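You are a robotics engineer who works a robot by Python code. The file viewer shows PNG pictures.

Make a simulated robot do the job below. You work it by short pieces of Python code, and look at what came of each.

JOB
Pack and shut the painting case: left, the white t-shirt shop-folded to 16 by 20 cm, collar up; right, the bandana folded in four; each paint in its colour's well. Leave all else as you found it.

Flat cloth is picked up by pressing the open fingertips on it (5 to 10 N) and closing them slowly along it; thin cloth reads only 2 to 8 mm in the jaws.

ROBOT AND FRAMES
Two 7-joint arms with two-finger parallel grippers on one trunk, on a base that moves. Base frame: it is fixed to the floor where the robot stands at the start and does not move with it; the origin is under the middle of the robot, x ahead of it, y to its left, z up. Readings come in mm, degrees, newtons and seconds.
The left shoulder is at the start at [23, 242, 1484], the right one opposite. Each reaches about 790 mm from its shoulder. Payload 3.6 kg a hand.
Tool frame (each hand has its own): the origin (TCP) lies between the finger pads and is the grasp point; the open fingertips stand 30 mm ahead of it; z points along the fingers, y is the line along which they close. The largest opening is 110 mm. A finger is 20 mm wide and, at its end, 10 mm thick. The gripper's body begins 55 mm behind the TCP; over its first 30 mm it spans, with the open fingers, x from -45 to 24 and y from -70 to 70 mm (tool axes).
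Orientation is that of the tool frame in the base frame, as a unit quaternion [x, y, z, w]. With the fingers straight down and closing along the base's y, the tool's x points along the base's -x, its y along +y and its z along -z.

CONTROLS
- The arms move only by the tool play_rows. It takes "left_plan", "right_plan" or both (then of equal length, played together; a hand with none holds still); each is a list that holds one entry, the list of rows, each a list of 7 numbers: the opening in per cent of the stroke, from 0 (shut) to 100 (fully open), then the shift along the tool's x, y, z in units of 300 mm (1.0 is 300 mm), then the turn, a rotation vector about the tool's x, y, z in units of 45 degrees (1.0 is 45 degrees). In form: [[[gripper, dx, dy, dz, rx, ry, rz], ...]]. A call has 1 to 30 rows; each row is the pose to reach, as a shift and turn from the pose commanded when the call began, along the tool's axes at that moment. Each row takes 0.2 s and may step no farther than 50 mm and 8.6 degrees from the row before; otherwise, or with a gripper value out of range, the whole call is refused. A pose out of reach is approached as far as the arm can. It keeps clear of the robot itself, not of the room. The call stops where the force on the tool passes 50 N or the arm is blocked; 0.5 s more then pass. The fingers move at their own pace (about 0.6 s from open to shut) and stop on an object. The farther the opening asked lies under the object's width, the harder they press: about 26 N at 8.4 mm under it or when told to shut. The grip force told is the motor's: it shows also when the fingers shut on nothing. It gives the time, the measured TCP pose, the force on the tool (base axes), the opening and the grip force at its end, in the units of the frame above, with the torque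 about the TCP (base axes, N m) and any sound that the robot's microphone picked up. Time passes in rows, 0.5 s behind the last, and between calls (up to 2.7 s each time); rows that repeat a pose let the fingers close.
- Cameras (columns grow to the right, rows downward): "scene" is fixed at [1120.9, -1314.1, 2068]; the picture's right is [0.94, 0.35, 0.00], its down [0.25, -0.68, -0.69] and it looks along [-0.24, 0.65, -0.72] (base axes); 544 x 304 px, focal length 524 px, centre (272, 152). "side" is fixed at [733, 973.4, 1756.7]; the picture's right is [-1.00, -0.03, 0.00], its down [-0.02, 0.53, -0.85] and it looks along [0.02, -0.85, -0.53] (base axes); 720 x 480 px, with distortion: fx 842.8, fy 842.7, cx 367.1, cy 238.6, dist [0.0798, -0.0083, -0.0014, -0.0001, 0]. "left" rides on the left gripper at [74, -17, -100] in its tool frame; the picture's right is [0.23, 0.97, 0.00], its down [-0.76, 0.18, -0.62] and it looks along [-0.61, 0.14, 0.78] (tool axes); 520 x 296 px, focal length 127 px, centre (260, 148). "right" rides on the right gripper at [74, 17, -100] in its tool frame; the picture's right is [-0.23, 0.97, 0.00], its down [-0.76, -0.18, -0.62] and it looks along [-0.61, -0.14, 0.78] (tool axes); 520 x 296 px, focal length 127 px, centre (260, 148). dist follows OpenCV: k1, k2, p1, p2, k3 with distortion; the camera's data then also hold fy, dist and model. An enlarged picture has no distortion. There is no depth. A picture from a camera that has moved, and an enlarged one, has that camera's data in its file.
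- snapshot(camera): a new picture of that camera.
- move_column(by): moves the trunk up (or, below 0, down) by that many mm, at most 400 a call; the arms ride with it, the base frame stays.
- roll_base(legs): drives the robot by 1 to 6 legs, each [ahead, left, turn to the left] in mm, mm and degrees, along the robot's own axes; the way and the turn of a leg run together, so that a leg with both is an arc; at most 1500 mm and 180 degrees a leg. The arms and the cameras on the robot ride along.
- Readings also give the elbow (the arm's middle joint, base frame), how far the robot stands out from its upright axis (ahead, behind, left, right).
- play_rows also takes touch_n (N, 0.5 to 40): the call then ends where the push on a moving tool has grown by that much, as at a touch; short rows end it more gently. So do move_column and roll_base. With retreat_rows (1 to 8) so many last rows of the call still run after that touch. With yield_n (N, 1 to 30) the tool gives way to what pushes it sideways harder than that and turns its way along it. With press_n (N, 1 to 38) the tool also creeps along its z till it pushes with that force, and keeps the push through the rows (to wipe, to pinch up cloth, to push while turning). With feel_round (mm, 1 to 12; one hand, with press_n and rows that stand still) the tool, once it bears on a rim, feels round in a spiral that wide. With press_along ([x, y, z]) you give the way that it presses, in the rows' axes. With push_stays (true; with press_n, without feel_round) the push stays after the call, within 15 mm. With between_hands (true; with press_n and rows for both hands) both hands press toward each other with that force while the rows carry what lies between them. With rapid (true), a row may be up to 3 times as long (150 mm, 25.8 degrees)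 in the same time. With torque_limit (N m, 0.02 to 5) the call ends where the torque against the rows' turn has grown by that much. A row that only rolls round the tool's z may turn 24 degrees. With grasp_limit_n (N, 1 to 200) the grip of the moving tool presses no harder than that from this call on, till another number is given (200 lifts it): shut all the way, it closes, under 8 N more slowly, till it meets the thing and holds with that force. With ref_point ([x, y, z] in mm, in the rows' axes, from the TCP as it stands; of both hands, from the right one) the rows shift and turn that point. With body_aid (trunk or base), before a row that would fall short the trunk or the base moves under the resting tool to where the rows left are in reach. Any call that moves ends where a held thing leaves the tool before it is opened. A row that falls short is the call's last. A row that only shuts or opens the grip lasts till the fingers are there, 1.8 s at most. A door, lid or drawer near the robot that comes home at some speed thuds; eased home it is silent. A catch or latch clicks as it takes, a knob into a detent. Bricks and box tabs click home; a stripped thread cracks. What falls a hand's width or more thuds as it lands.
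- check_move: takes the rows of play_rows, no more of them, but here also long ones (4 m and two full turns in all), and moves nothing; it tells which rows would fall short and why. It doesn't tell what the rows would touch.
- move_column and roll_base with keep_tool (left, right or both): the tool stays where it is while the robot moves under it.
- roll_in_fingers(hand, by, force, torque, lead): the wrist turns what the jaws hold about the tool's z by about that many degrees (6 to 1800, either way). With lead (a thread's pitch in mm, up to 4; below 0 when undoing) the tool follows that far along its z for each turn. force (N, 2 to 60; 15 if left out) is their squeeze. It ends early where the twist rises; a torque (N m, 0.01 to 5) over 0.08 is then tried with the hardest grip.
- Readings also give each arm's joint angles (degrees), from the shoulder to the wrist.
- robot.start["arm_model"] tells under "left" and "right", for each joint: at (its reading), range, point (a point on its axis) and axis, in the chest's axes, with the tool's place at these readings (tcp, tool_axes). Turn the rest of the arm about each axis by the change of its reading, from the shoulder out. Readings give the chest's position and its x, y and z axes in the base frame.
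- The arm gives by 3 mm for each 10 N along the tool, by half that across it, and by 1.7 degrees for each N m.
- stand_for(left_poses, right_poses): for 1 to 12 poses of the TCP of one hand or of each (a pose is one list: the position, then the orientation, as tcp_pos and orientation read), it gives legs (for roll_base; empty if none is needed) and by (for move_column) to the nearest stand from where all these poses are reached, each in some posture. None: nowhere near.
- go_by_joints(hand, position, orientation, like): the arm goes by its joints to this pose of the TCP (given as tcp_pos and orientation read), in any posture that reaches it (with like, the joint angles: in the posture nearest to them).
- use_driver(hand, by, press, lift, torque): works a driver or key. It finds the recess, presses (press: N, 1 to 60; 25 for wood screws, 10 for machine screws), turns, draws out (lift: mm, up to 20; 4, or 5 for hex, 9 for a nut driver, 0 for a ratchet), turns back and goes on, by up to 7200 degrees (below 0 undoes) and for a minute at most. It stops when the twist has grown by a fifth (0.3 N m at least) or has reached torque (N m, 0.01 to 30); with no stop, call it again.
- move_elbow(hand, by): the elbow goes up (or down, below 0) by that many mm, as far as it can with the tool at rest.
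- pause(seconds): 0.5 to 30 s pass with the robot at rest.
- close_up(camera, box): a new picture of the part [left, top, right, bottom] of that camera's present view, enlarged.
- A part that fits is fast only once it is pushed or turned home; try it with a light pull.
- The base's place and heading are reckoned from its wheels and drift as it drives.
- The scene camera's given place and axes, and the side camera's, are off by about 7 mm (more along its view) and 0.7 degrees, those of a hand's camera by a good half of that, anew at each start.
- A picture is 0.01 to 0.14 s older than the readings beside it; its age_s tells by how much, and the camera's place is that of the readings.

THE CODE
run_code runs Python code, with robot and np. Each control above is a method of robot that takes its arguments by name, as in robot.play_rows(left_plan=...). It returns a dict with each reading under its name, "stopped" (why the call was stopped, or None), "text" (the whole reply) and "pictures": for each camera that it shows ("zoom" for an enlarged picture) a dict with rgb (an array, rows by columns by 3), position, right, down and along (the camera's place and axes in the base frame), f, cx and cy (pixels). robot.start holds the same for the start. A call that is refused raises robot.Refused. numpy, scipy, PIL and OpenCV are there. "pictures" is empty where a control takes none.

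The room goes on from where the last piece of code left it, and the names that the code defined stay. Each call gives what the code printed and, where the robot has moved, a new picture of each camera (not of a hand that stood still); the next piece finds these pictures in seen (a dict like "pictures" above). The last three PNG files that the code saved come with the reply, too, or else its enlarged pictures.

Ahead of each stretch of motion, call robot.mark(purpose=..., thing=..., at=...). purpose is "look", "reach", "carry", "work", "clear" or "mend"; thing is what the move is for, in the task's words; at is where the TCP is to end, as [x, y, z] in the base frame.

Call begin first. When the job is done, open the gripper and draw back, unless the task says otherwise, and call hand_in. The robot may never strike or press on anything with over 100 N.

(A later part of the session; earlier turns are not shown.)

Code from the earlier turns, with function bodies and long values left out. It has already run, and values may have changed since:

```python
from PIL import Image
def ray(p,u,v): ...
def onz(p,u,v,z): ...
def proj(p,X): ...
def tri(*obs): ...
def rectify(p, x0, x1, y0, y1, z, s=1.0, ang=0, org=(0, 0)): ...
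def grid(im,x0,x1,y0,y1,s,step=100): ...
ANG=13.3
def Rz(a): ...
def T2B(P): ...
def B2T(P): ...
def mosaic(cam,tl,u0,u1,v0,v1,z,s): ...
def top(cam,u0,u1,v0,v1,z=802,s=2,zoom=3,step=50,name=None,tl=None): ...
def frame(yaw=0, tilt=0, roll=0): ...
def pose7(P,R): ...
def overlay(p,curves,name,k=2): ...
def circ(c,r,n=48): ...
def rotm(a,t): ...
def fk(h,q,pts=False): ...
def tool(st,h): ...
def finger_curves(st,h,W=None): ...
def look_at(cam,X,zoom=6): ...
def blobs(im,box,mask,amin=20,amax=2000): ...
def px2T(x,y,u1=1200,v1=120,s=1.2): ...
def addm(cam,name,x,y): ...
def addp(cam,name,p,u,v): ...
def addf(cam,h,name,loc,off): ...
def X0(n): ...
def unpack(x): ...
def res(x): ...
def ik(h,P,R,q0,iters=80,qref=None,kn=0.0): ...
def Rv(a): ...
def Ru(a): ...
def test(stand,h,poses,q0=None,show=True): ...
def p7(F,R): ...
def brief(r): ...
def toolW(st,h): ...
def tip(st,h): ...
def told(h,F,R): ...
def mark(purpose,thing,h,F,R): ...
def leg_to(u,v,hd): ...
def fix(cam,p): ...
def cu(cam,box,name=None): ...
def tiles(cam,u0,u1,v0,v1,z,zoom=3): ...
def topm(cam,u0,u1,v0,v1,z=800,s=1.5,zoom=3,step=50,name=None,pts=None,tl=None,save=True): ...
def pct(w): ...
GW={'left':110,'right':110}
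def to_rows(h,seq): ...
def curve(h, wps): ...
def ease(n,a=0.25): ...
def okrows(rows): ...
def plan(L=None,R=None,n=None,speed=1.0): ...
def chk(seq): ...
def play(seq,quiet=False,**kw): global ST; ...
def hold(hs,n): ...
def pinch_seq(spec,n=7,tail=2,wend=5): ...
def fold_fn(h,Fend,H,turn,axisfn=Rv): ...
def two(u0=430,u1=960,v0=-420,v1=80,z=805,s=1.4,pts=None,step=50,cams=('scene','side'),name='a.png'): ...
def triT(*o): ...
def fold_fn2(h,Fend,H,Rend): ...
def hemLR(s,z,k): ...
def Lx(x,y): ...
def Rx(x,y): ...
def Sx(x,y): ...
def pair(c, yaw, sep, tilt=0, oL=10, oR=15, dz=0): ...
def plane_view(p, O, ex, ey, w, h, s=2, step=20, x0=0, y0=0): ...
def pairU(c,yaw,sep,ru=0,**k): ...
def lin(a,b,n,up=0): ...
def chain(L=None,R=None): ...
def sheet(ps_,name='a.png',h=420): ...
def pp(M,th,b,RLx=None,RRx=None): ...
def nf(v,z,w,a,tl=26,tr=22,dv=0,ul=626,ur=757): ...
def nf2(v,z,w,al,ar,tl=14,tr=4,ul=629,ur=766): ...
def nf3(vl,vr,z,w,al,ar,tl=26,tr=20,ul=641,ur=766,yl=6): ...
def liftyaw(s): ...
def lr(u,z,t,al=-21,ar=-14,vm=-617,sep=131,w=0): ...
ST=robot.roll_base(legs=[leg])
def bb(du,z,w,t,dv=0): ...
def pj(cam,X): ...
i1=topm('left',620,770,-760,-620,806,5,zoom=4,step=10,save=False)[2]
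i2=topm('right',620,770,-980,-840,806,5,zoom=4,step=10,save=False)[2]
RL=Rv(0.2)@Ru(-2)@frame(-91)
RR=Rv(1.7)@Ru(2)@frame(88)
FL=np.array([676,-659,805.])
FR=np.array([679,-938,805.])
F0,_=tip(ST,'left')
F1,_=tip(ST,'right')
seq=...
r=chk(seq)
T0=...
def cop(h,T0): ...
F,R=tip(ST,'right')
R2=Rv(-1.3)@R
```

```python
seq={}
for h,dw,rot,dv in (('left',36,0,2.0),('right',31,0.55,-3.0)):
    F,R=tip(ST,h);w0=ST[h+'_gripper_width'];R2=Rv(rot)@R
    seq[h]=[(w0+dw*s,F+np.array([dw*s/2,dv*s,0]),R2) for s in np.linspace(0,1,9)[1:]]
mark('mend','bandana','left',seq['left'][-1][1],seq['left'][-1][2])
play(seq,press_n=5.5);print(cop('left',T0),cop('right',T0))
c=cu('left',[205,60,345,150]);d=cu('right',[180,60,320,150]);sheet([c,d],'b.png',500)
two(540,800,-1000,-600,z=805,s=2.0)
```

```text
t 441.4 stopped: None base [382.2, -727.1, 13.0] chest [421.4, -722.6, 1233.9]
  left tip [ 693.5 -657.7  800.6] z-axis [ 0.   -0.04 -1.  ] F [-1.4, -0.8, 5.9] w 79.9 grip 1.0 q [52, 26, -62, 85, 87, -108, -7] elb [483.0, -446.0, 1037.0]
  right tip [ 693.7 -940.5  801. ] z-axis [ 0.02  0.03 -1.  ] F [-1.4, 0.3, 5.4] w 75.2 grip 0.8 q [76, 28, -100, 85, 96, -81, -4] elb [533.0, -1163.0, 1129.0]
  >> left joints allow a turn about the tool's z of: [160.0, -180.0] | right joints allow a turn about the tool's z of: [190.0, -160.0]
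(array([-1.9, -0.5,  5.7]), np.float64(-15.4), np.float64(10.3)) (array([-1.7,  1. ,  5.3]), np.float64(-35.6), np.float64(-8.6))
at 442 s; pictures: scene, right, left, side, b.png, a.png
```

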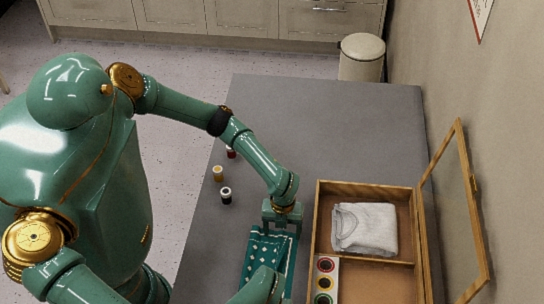

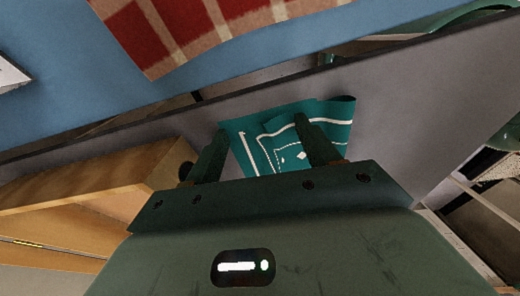

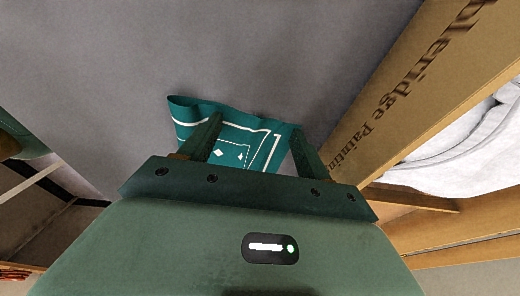

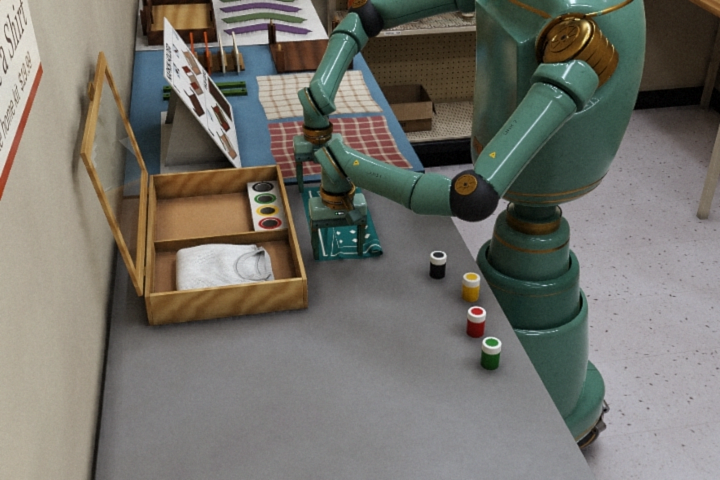

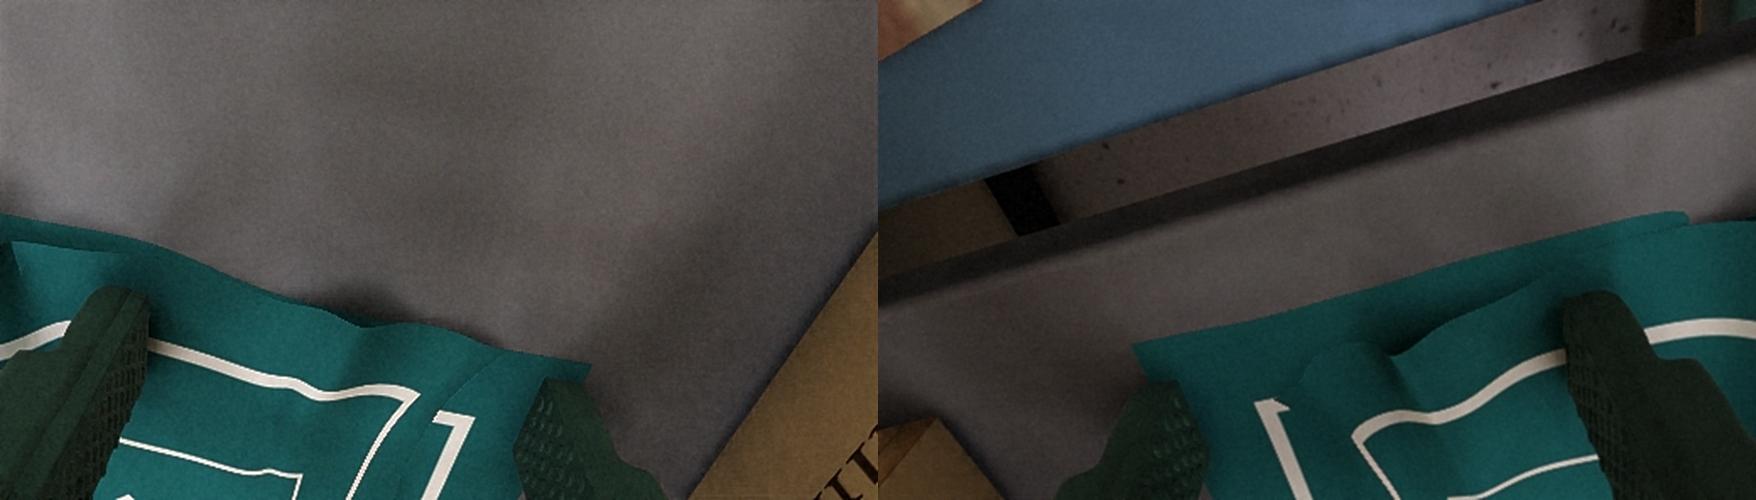

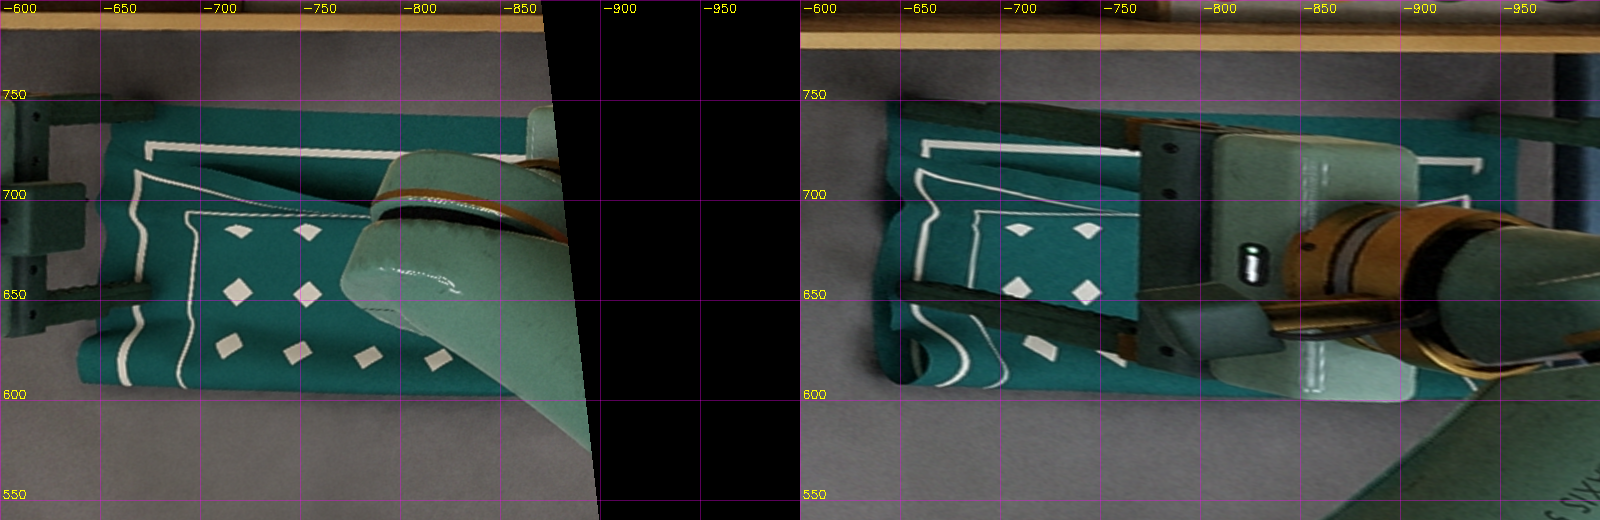

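```python
i1=topm('left',590,770,-800,-620,803,4.5,zoom=4,step=10,save=False)[2];i2=topm('right',590,770,-980,-800,803,4.5,zoom=4,step=10,save=False)[2]
Image.fromarray(np.hstack([i1,i2])).save('a.png')
a=cu('side',[305,215,395,275]);b=cu('scene',[240,215,312,262]);sheet([a,b],'b.png',600)
```

```text
at 442 s; pictures: a.png, b.png
```

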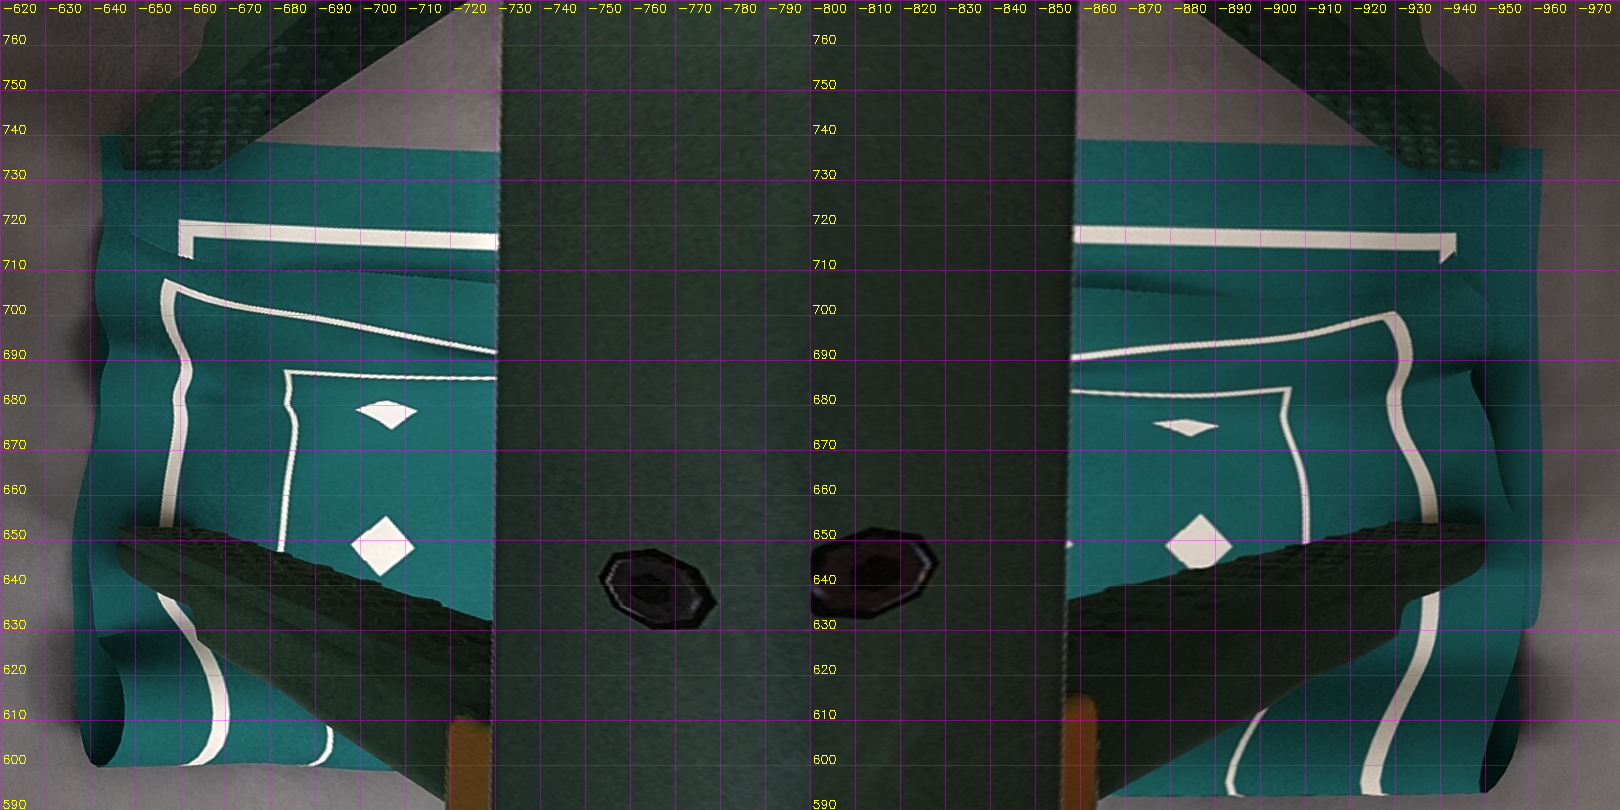

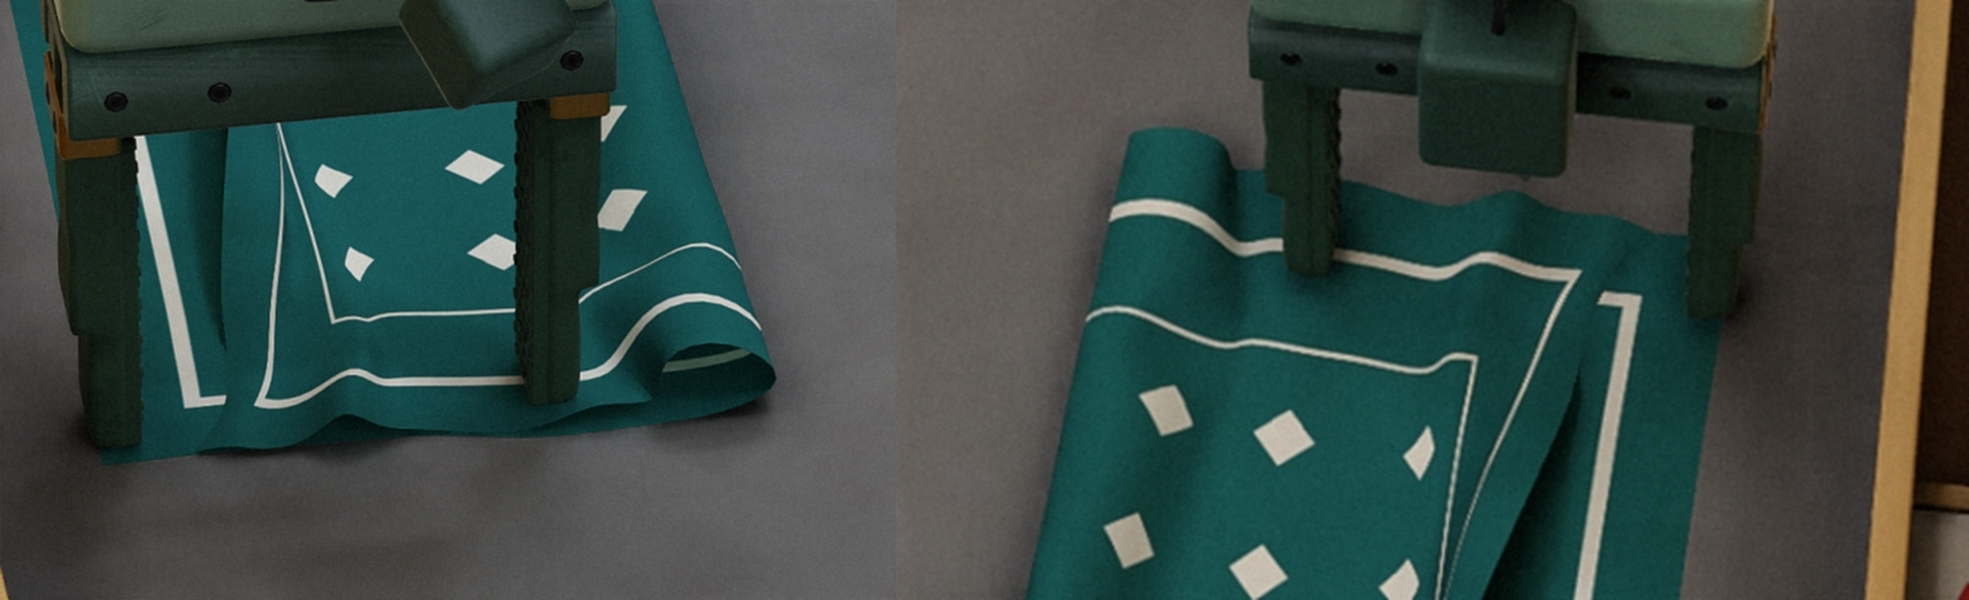

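```python
RL=Rv(0)@Ru(-3)@frame(-91);RR=Rv(0.8)@Ru(3)@frame(88)
FL=np.array([701,-728,832.]);FR=np.array([699,-866,832.])
F0,R0=tip(ST,'left');F1,R1=tip(ST,'right')
seq=plan(L=[(80,F0+[0,-2,22],R0),(55,FL+[0,22,8],RL),(40,FL,RL)],R=[(75,F1+[0,2,22],R1),(55,FR+[0,-22,8],RR),(40,FR,RR)],n=7)
r=chk(seq)
if 'every row' in r['text']:
    mark('mend','bandana','left',FL,RL);play(seq)
    i1=topm('left',590,770,-800,-620,803,4.5,zoom=4,step=10,save=False)[2];i2=topm('right',590,770,-980,-800,803,4.5,zoom=4,step=10,save=False)[2]
    Image.fromarray(np.hstack([i1,i2])).save('a.png')
    a=cu('side',[300,195,400,270]);b=cu('scene',[240,220,312,280]);sheet([a,b],'b.png',600)
```

```text
7 rows: every row is in reach
t 443.5 stopped: None base [382.2, -727.1, 13.0] chest [422.1, -722.3, 1233.8]
  left tip [ 701.1 -727.5  829.5] z-axis [-0.   -0.05 -1.  ] F [-0.1, 0.1, 0.1] w 40.0 grip 0.0 q [57, 17, -64, 81, 90, -112, 0] elb [511.0, -495.0, 1048.0]
  right tip [ 700.3 -865.9  830.2] z-axis [ 0.02  0.06 -1.  ] F [0.1, -0.4, 0.1] w 39.8 grip 0.1 q [79, 18, -98, 81, 100, -84, 2] elb [553.0, -1112.0, 1138.0]
  >> left joints allow a turn about the tool's z of: [170.0, -170.0] | right joints allow a turn about the tool's z of: [170.0, -170.0]
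at 443 s; pictures: scene, right, left, side, a.png, b.png
```

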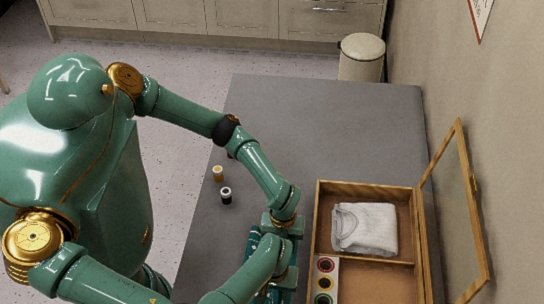

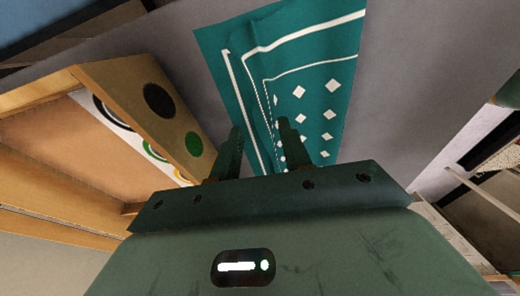

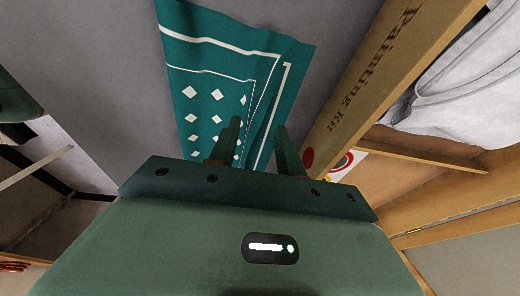

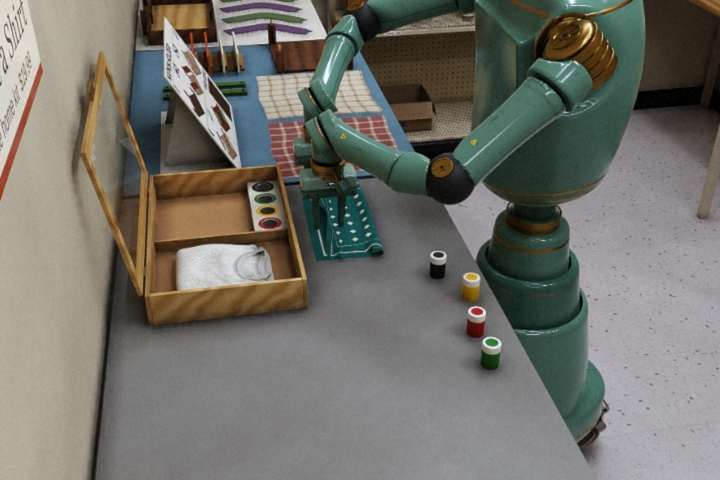

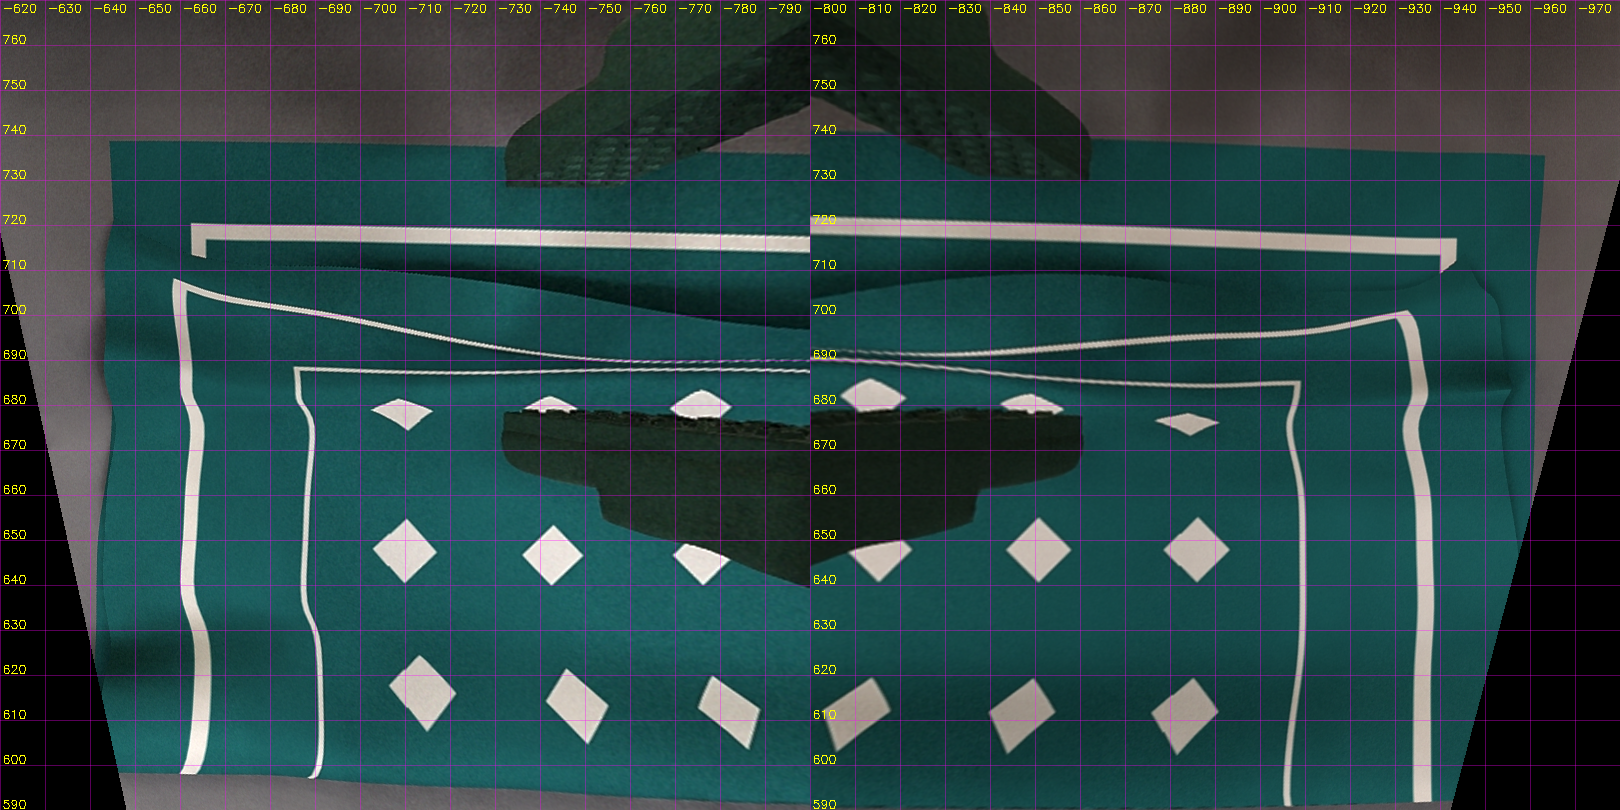

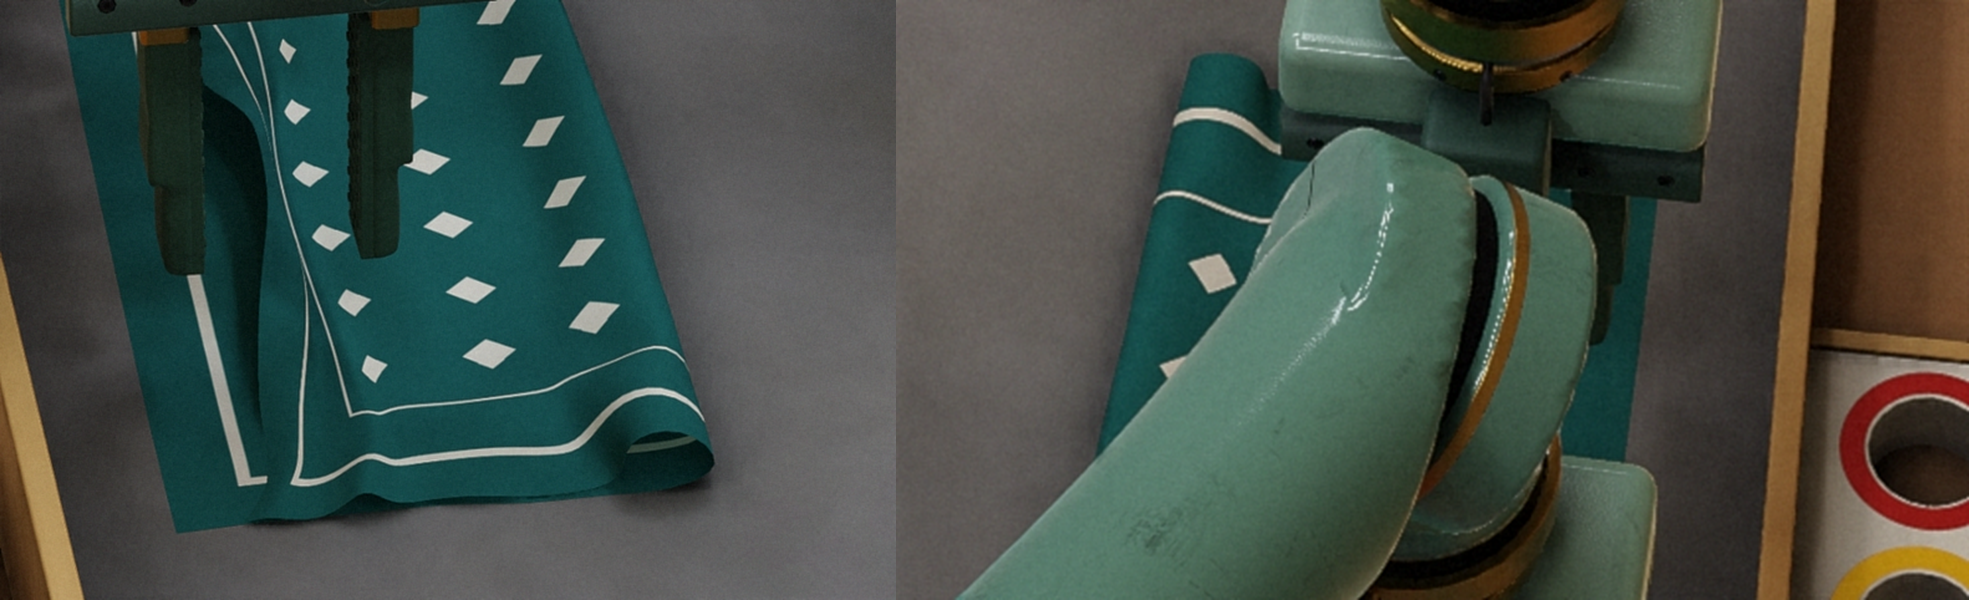

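```python
RL=Rv(0)@Ru(-7)@frame(-93);RR=Rv(0.8)@Ru(7)@frame(90)
FL=np.array([702,-737,807.]);FR=np.array([703,-848,807.])
seq=plan(L=[(36,FL+[0,2,12],RL),(32,FL,RL)],R=[(36,FR+[0,-4,12],RR),(32,FR,RR)],n=4)
for h,F,R in (('left',FL,RL),('right',FR,RR)):
    seq[h]+=[(w,F+[-(32-max(w,4))*.4,0,0],R) for w in (26,19,12,5,0,0)]
r=chk(seq)
if 'every row' in r['text']:
    mark('mend','bandana','left',seq['left'][-1][1],RL);play(seq)
    c=cu('left',[205,70,325,160]);d=cu('right',[200,70,320,160]);sheet([c,d],'a.png',520)
    a=cu('side',[300,195,400,270]);sheet([a],'b.png',600)
```

```text
10 rows: every row is in reach
t 446.1 stopped: None base [382.2, -727.1, 13.0] chest [422.2, -722.4, 1233.8]
  left tip [ 691.5 -737.4  807. ] z-axis [ 0.01 -0.12 -0.99] F [0.4, 0.3, 0.4] w 1.8 grip 26.1 q [53, 17, -63, 82, 85, -105, -6] elb [498.0, -491.0, 1032.0]
  right tip [ 691.7 -848.7  806.8] z-axis [ 0.01  0.12 -0.99] F [0.4, -0.2, -0.1] w 1.8 grip 25.5 q [75, 17, -97, 80, 97, -80, -2] elb [547.0, -1108.0, 1118.0]
  >> left joints allow a turn about the tool's z of: [160.0, -180.0] | right joints allow a turn about the tool's z of: [190.0, -170.0]
at 446 s; pictures: scene, right, left, side, a.png, b.png
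```

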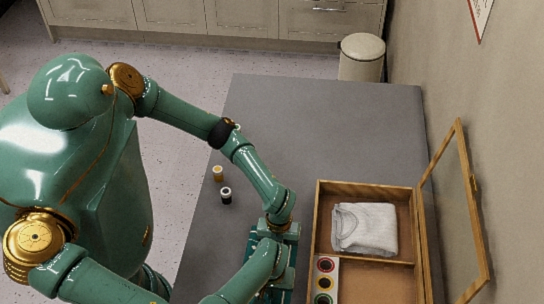

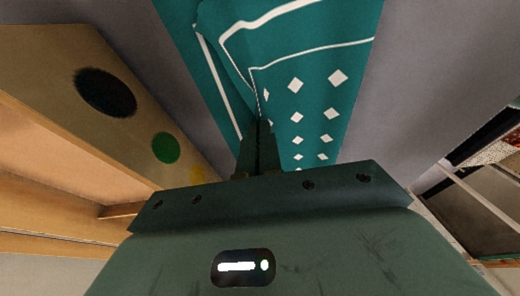

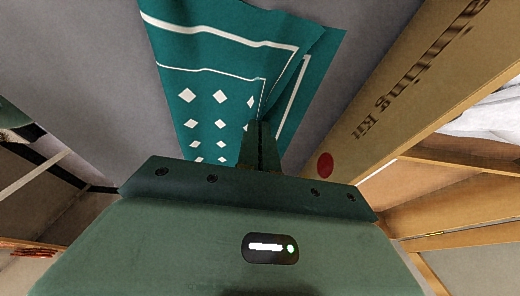

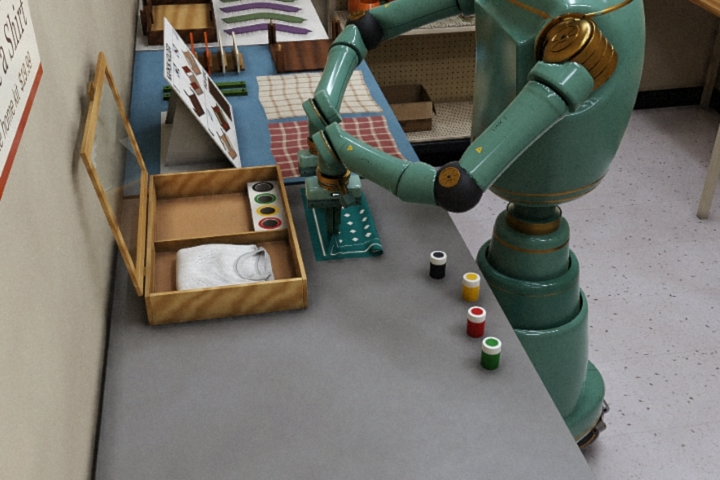

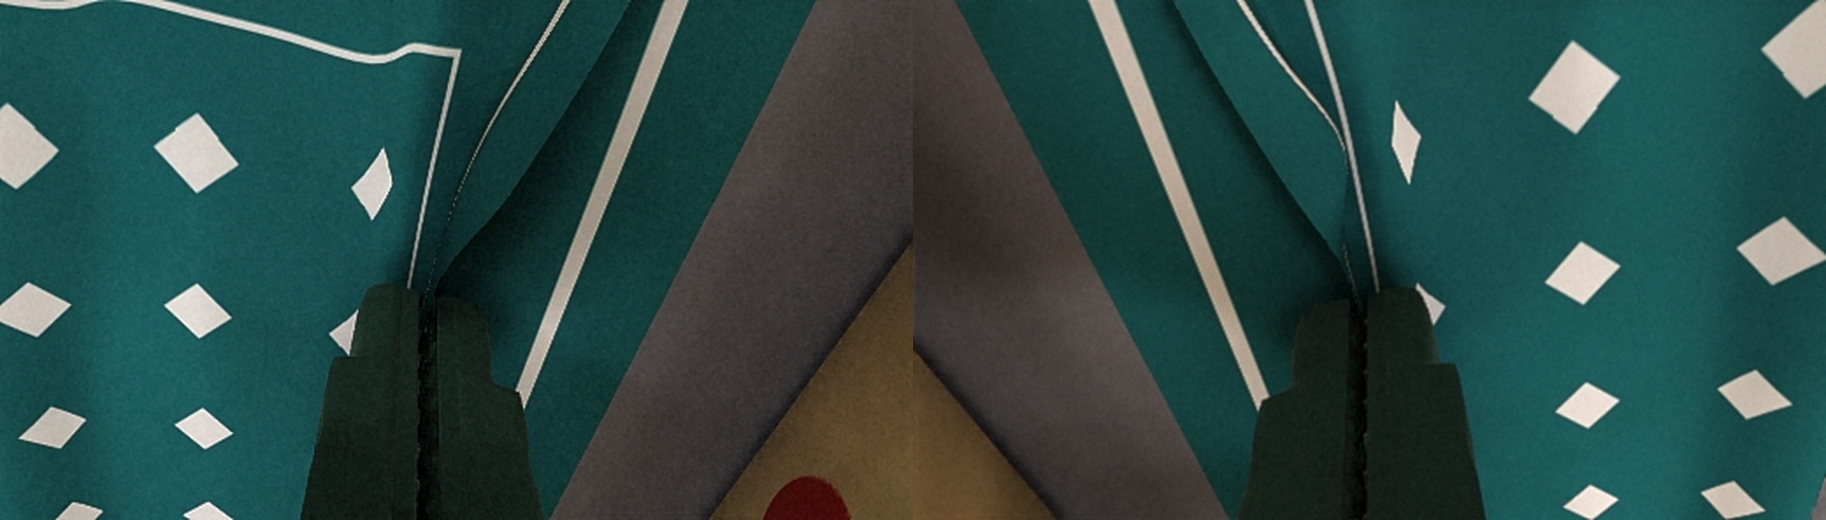

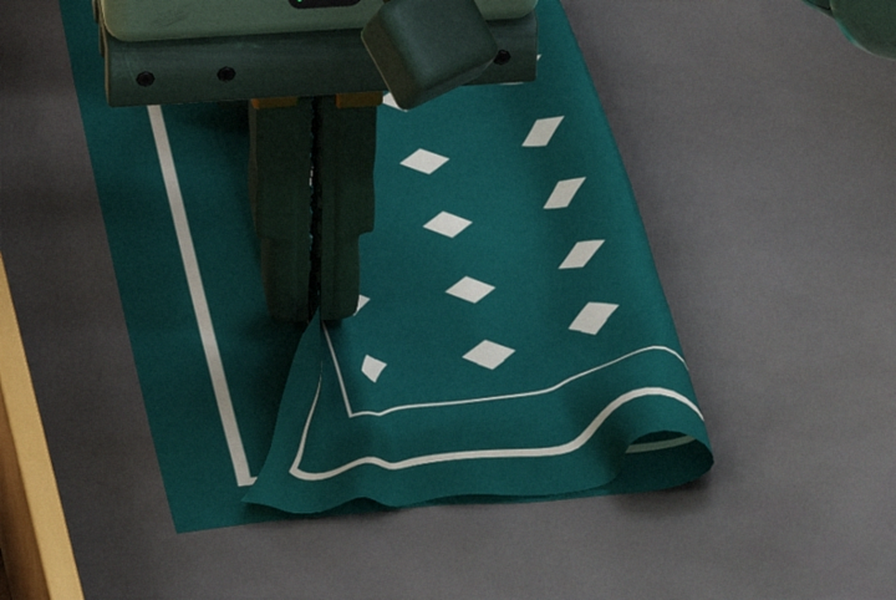

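```python
FL=np.array([668,-737,908.]);FR=np.array([668,-848,908.])
seq=plan(L=[(0,np.array([688,-737,850.]),RL),(0,FL,RL)],R=[(0,np.array([688,-848,850.]),RR),(0,FR,RR)],n=9)
r=chk(seq)
if 'every row' in r['text']:
    mark('mend','bandana','left',FL,RL);play(seq)
    c=cu('left',[150,20,370,170]);d=cu('right',[150,20,370,170]);sheet([c,d],'a.png',520)
    a=cu('side',[290,175,410,275]);b=cu('scene',[225,200,325,280]);sheet([a,b],'b.png',600)
```

```text
9 rows: every row is in reach
t 448.3 stopped: None base [382.2, -727.1, 13.0] chest [422.3, -722.2, 1233.3]
  left tip [ 667.9 -736.3  908.3] z-axis [-0.   -0.13 -0.99] F [0.0, 0.2, 0.1] w 1.8 grip 25.7 q [62, 23, -64, 98, 104, -120, 13] elb [520.0, -464.0, 1075.0]
  right tip [ 668.1 -847.7  908.4] z-axis [ 0.02  0.12 -0.99] F [0.3, -0.4, -0.1] w 1.8 grip 25.5 q [86, 22, -96, 96, 107, -89, 11] elb [558.0, -1135.0, 1177.0]
  >> left joints allow a turn about the tool's z of: [200.0, -160.0] | right joints allow a turn about the tool's z of: [190.0, -190.0]
at 449 s; pictures: scene, right, left, side, a.png, b.png
```

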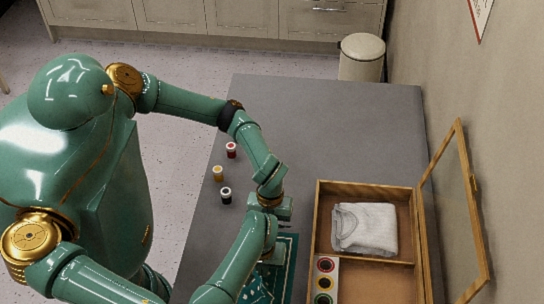

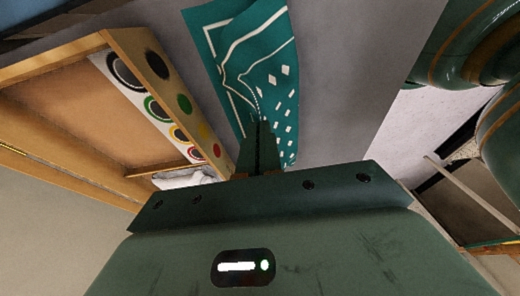

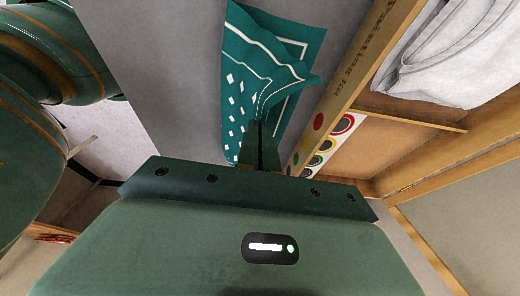

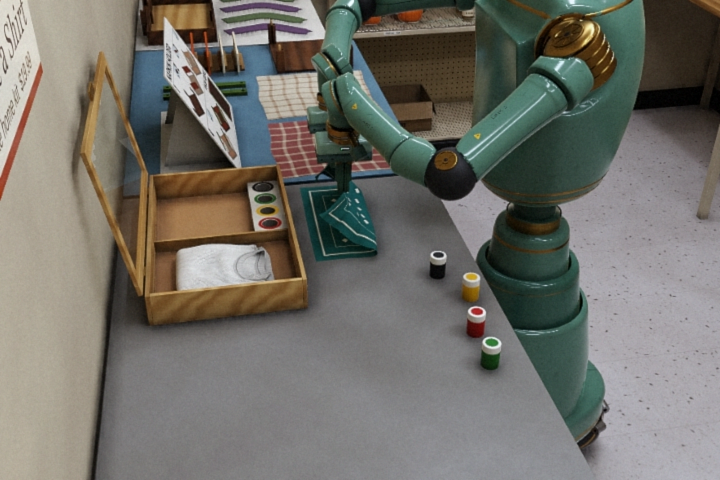

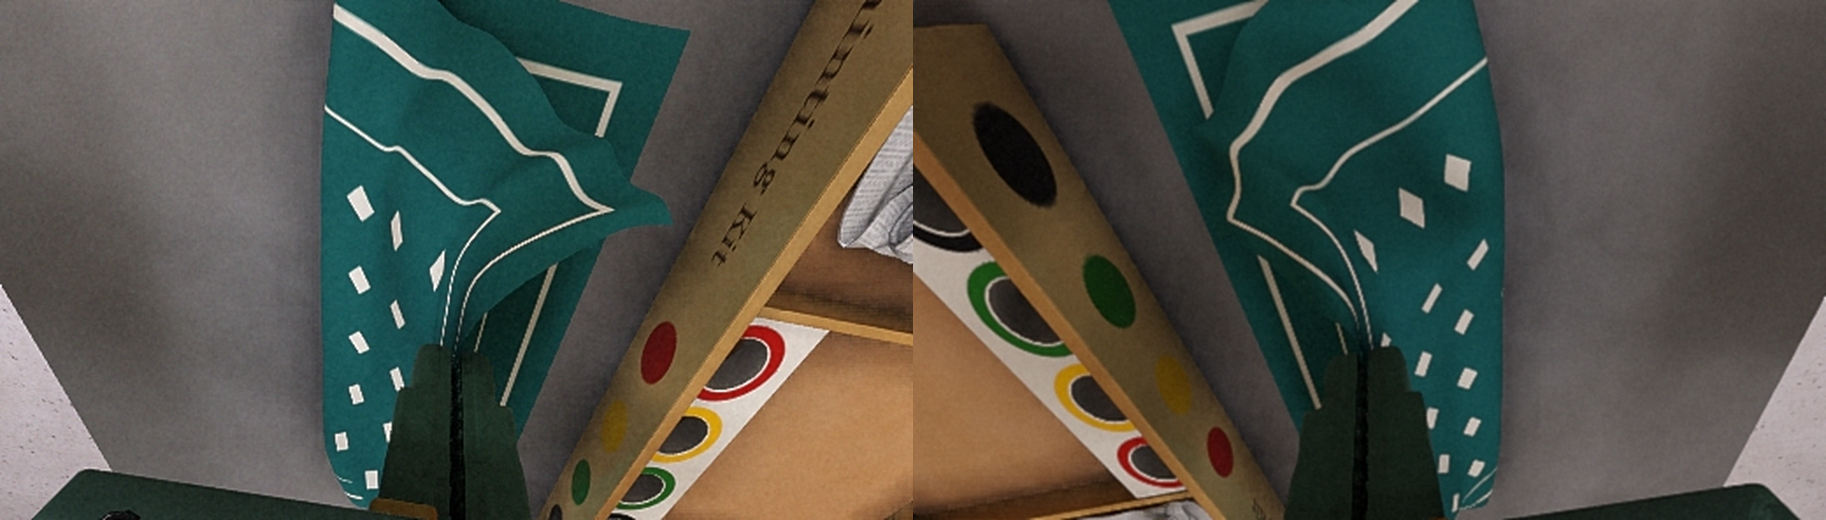

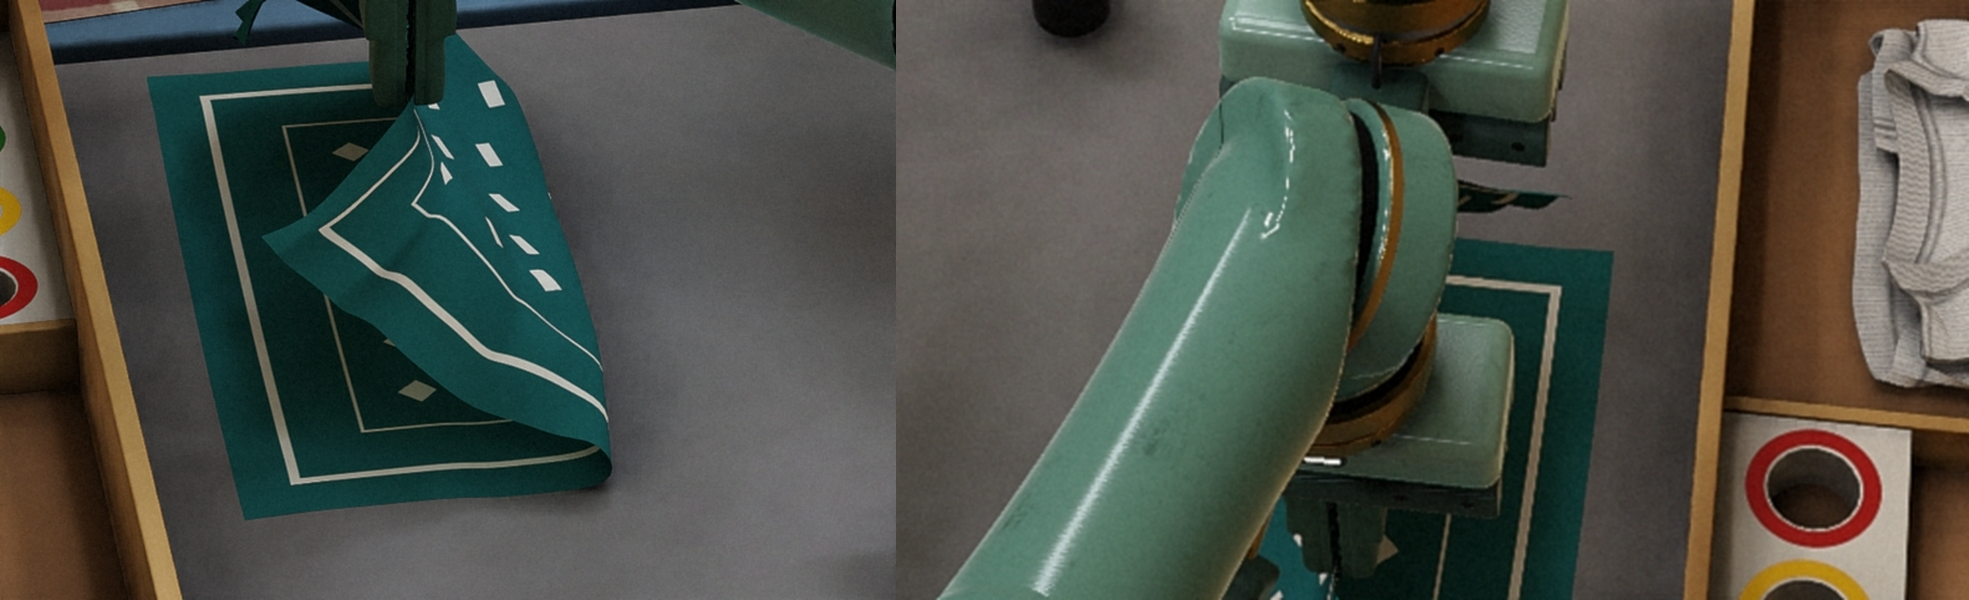

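```python
ka=480/600;kc=296/520
A=fix('side',a);C=fix('left',c)
P={}
for n,pa,pc in (('free',(263,238),(671,225)),('thick',(320,231),(613,210)),('thin',(413,205),(500,210)),('d1',(446,173),(437,270)),('d2',(493,231),(396,230)),('d3',(545,280),(360,203))):
    P[n],e=triT((A,pa[0]*ka,pa[1]*ka),(C,pc[0]*kc,pc[1]*kc));print(n,P[n],e)
ks=list(P)
print([round(float(np.linalg.norm(P[ks[i]]-P[ks[i+1]])),1) for i in range(5)])
i1=topm('side',560,780,-990,-610,803,3,zoom=4,step=20,save=False)[2];Image.fromarray(i1).save('a.png')
a2=cu('side',[312,178,384,250]);sheet([a2],'b.png',900)
```

```text
free [ 730.  -687.7  885.8] [4.1, 4.1]
thick [ 710.4 -686.1  887.7] [4.2, 4.2]
thin [ 677.3 -690.   893. ] [4.4, 4.4]
d1 [ 662.2 -710.2  893. ] [4.3, 4.3]
d2 [ 646.4 -708.6  869.8] [4.0, 4.0]
d3 [ 629.2 -709.2  848.2] [2.7, 2.7]
[19.8, 33.7, 25.2, 28.1, 27.6]
at 449 s; pictures: a.png, b.png
```

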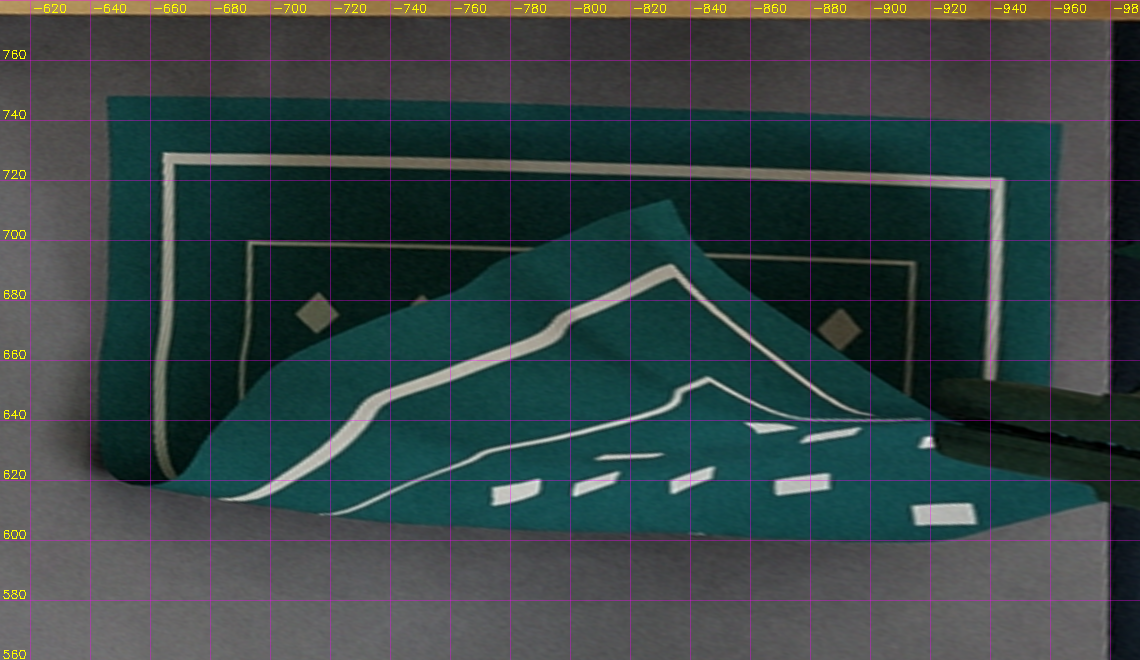

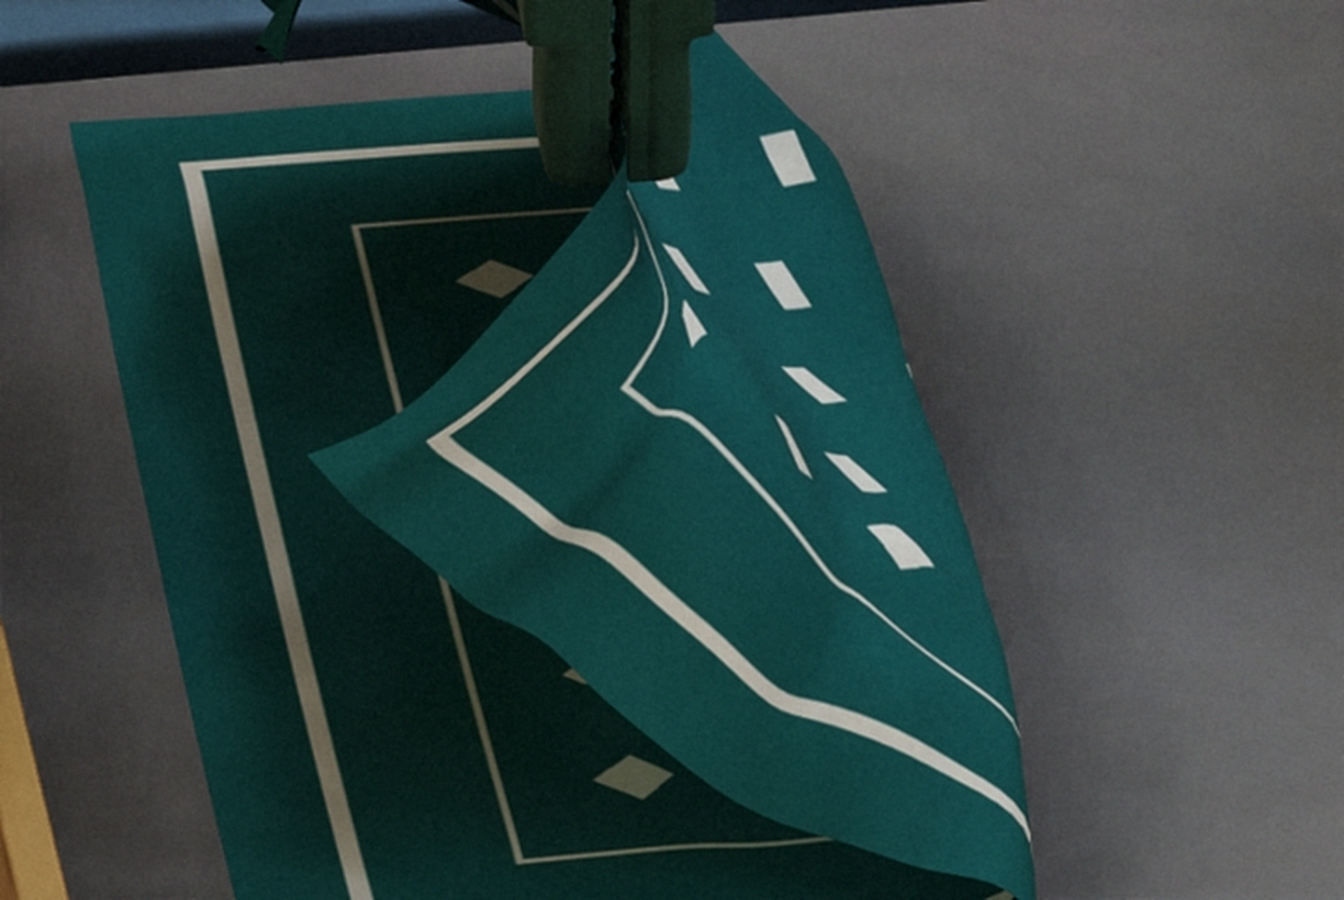

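```python
RL2=Rv(-11)@RL;RR2=Rv(-11)@RR
pts=[(670,880),(684,850),(693,826),(696,813)]
sl=[0.3,0.6,0.9,1]
L=[(0,np.array([u,-737,z],float),Rv(-11*s)@RL) for (u,z),s in zip(pts,sl)]
Rr=[(0,np.array([u-1,-848,z],float),Rv(-11*s)@RR) for (u,z),s in zip(pts,sl)]
seq=plan(L=L,R=Rr,n=9)
r=chk(seq)
if 'every row' in r['text']:
    mark('mend','bandana','left',L[-1][1],RL2);play(seq)
    i1=topm('left',580,780,-800,-620,803,4.2,zoom=4,step=10,save=False)[2];i2=topm('right',580,780,-980,-800,803,4.2,zoom=4,step=10,save=False)[2]
    Image.fromarray(np.hstack([i1,i2])).save('a.png')
    a=cu('side',[295,190,405,272]);sheet([a],'b.png',700)
```

```text
9 rows: every row is in reach
t 451.1 stopped: None base [382.2, -727.1, 13.0] chest [422.4, -722.3, 1233.3]
  left tip [ 696.2 -736.9  812.8] z-axis [-0.19 -0.12 -0.97] F [0.1, -0.1, -0.3] w 1.8 grip 25.9 q [58, 12, -62, 68, 99, -113, -9] elb [518.0, -518.0, 1050.0]
  right tip [ 694.6 -847.3  812.7] z-axis [-0.18  0.12 -0.98] F [0.4, -0.5, -0.2] w 1.8 grip 25.4 q [75, 12, -94, 66, 113, -89, -11] elb [552.0, -1080.0, 1117.0]
  >> left joints allow a turn about the tool's z of: [160.0, -180.0] | right joints allow a turn about the tool's z of: [210.0, -160.0]
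at 451 s; pictures: scene, right, left, side, a.png, b.png
```

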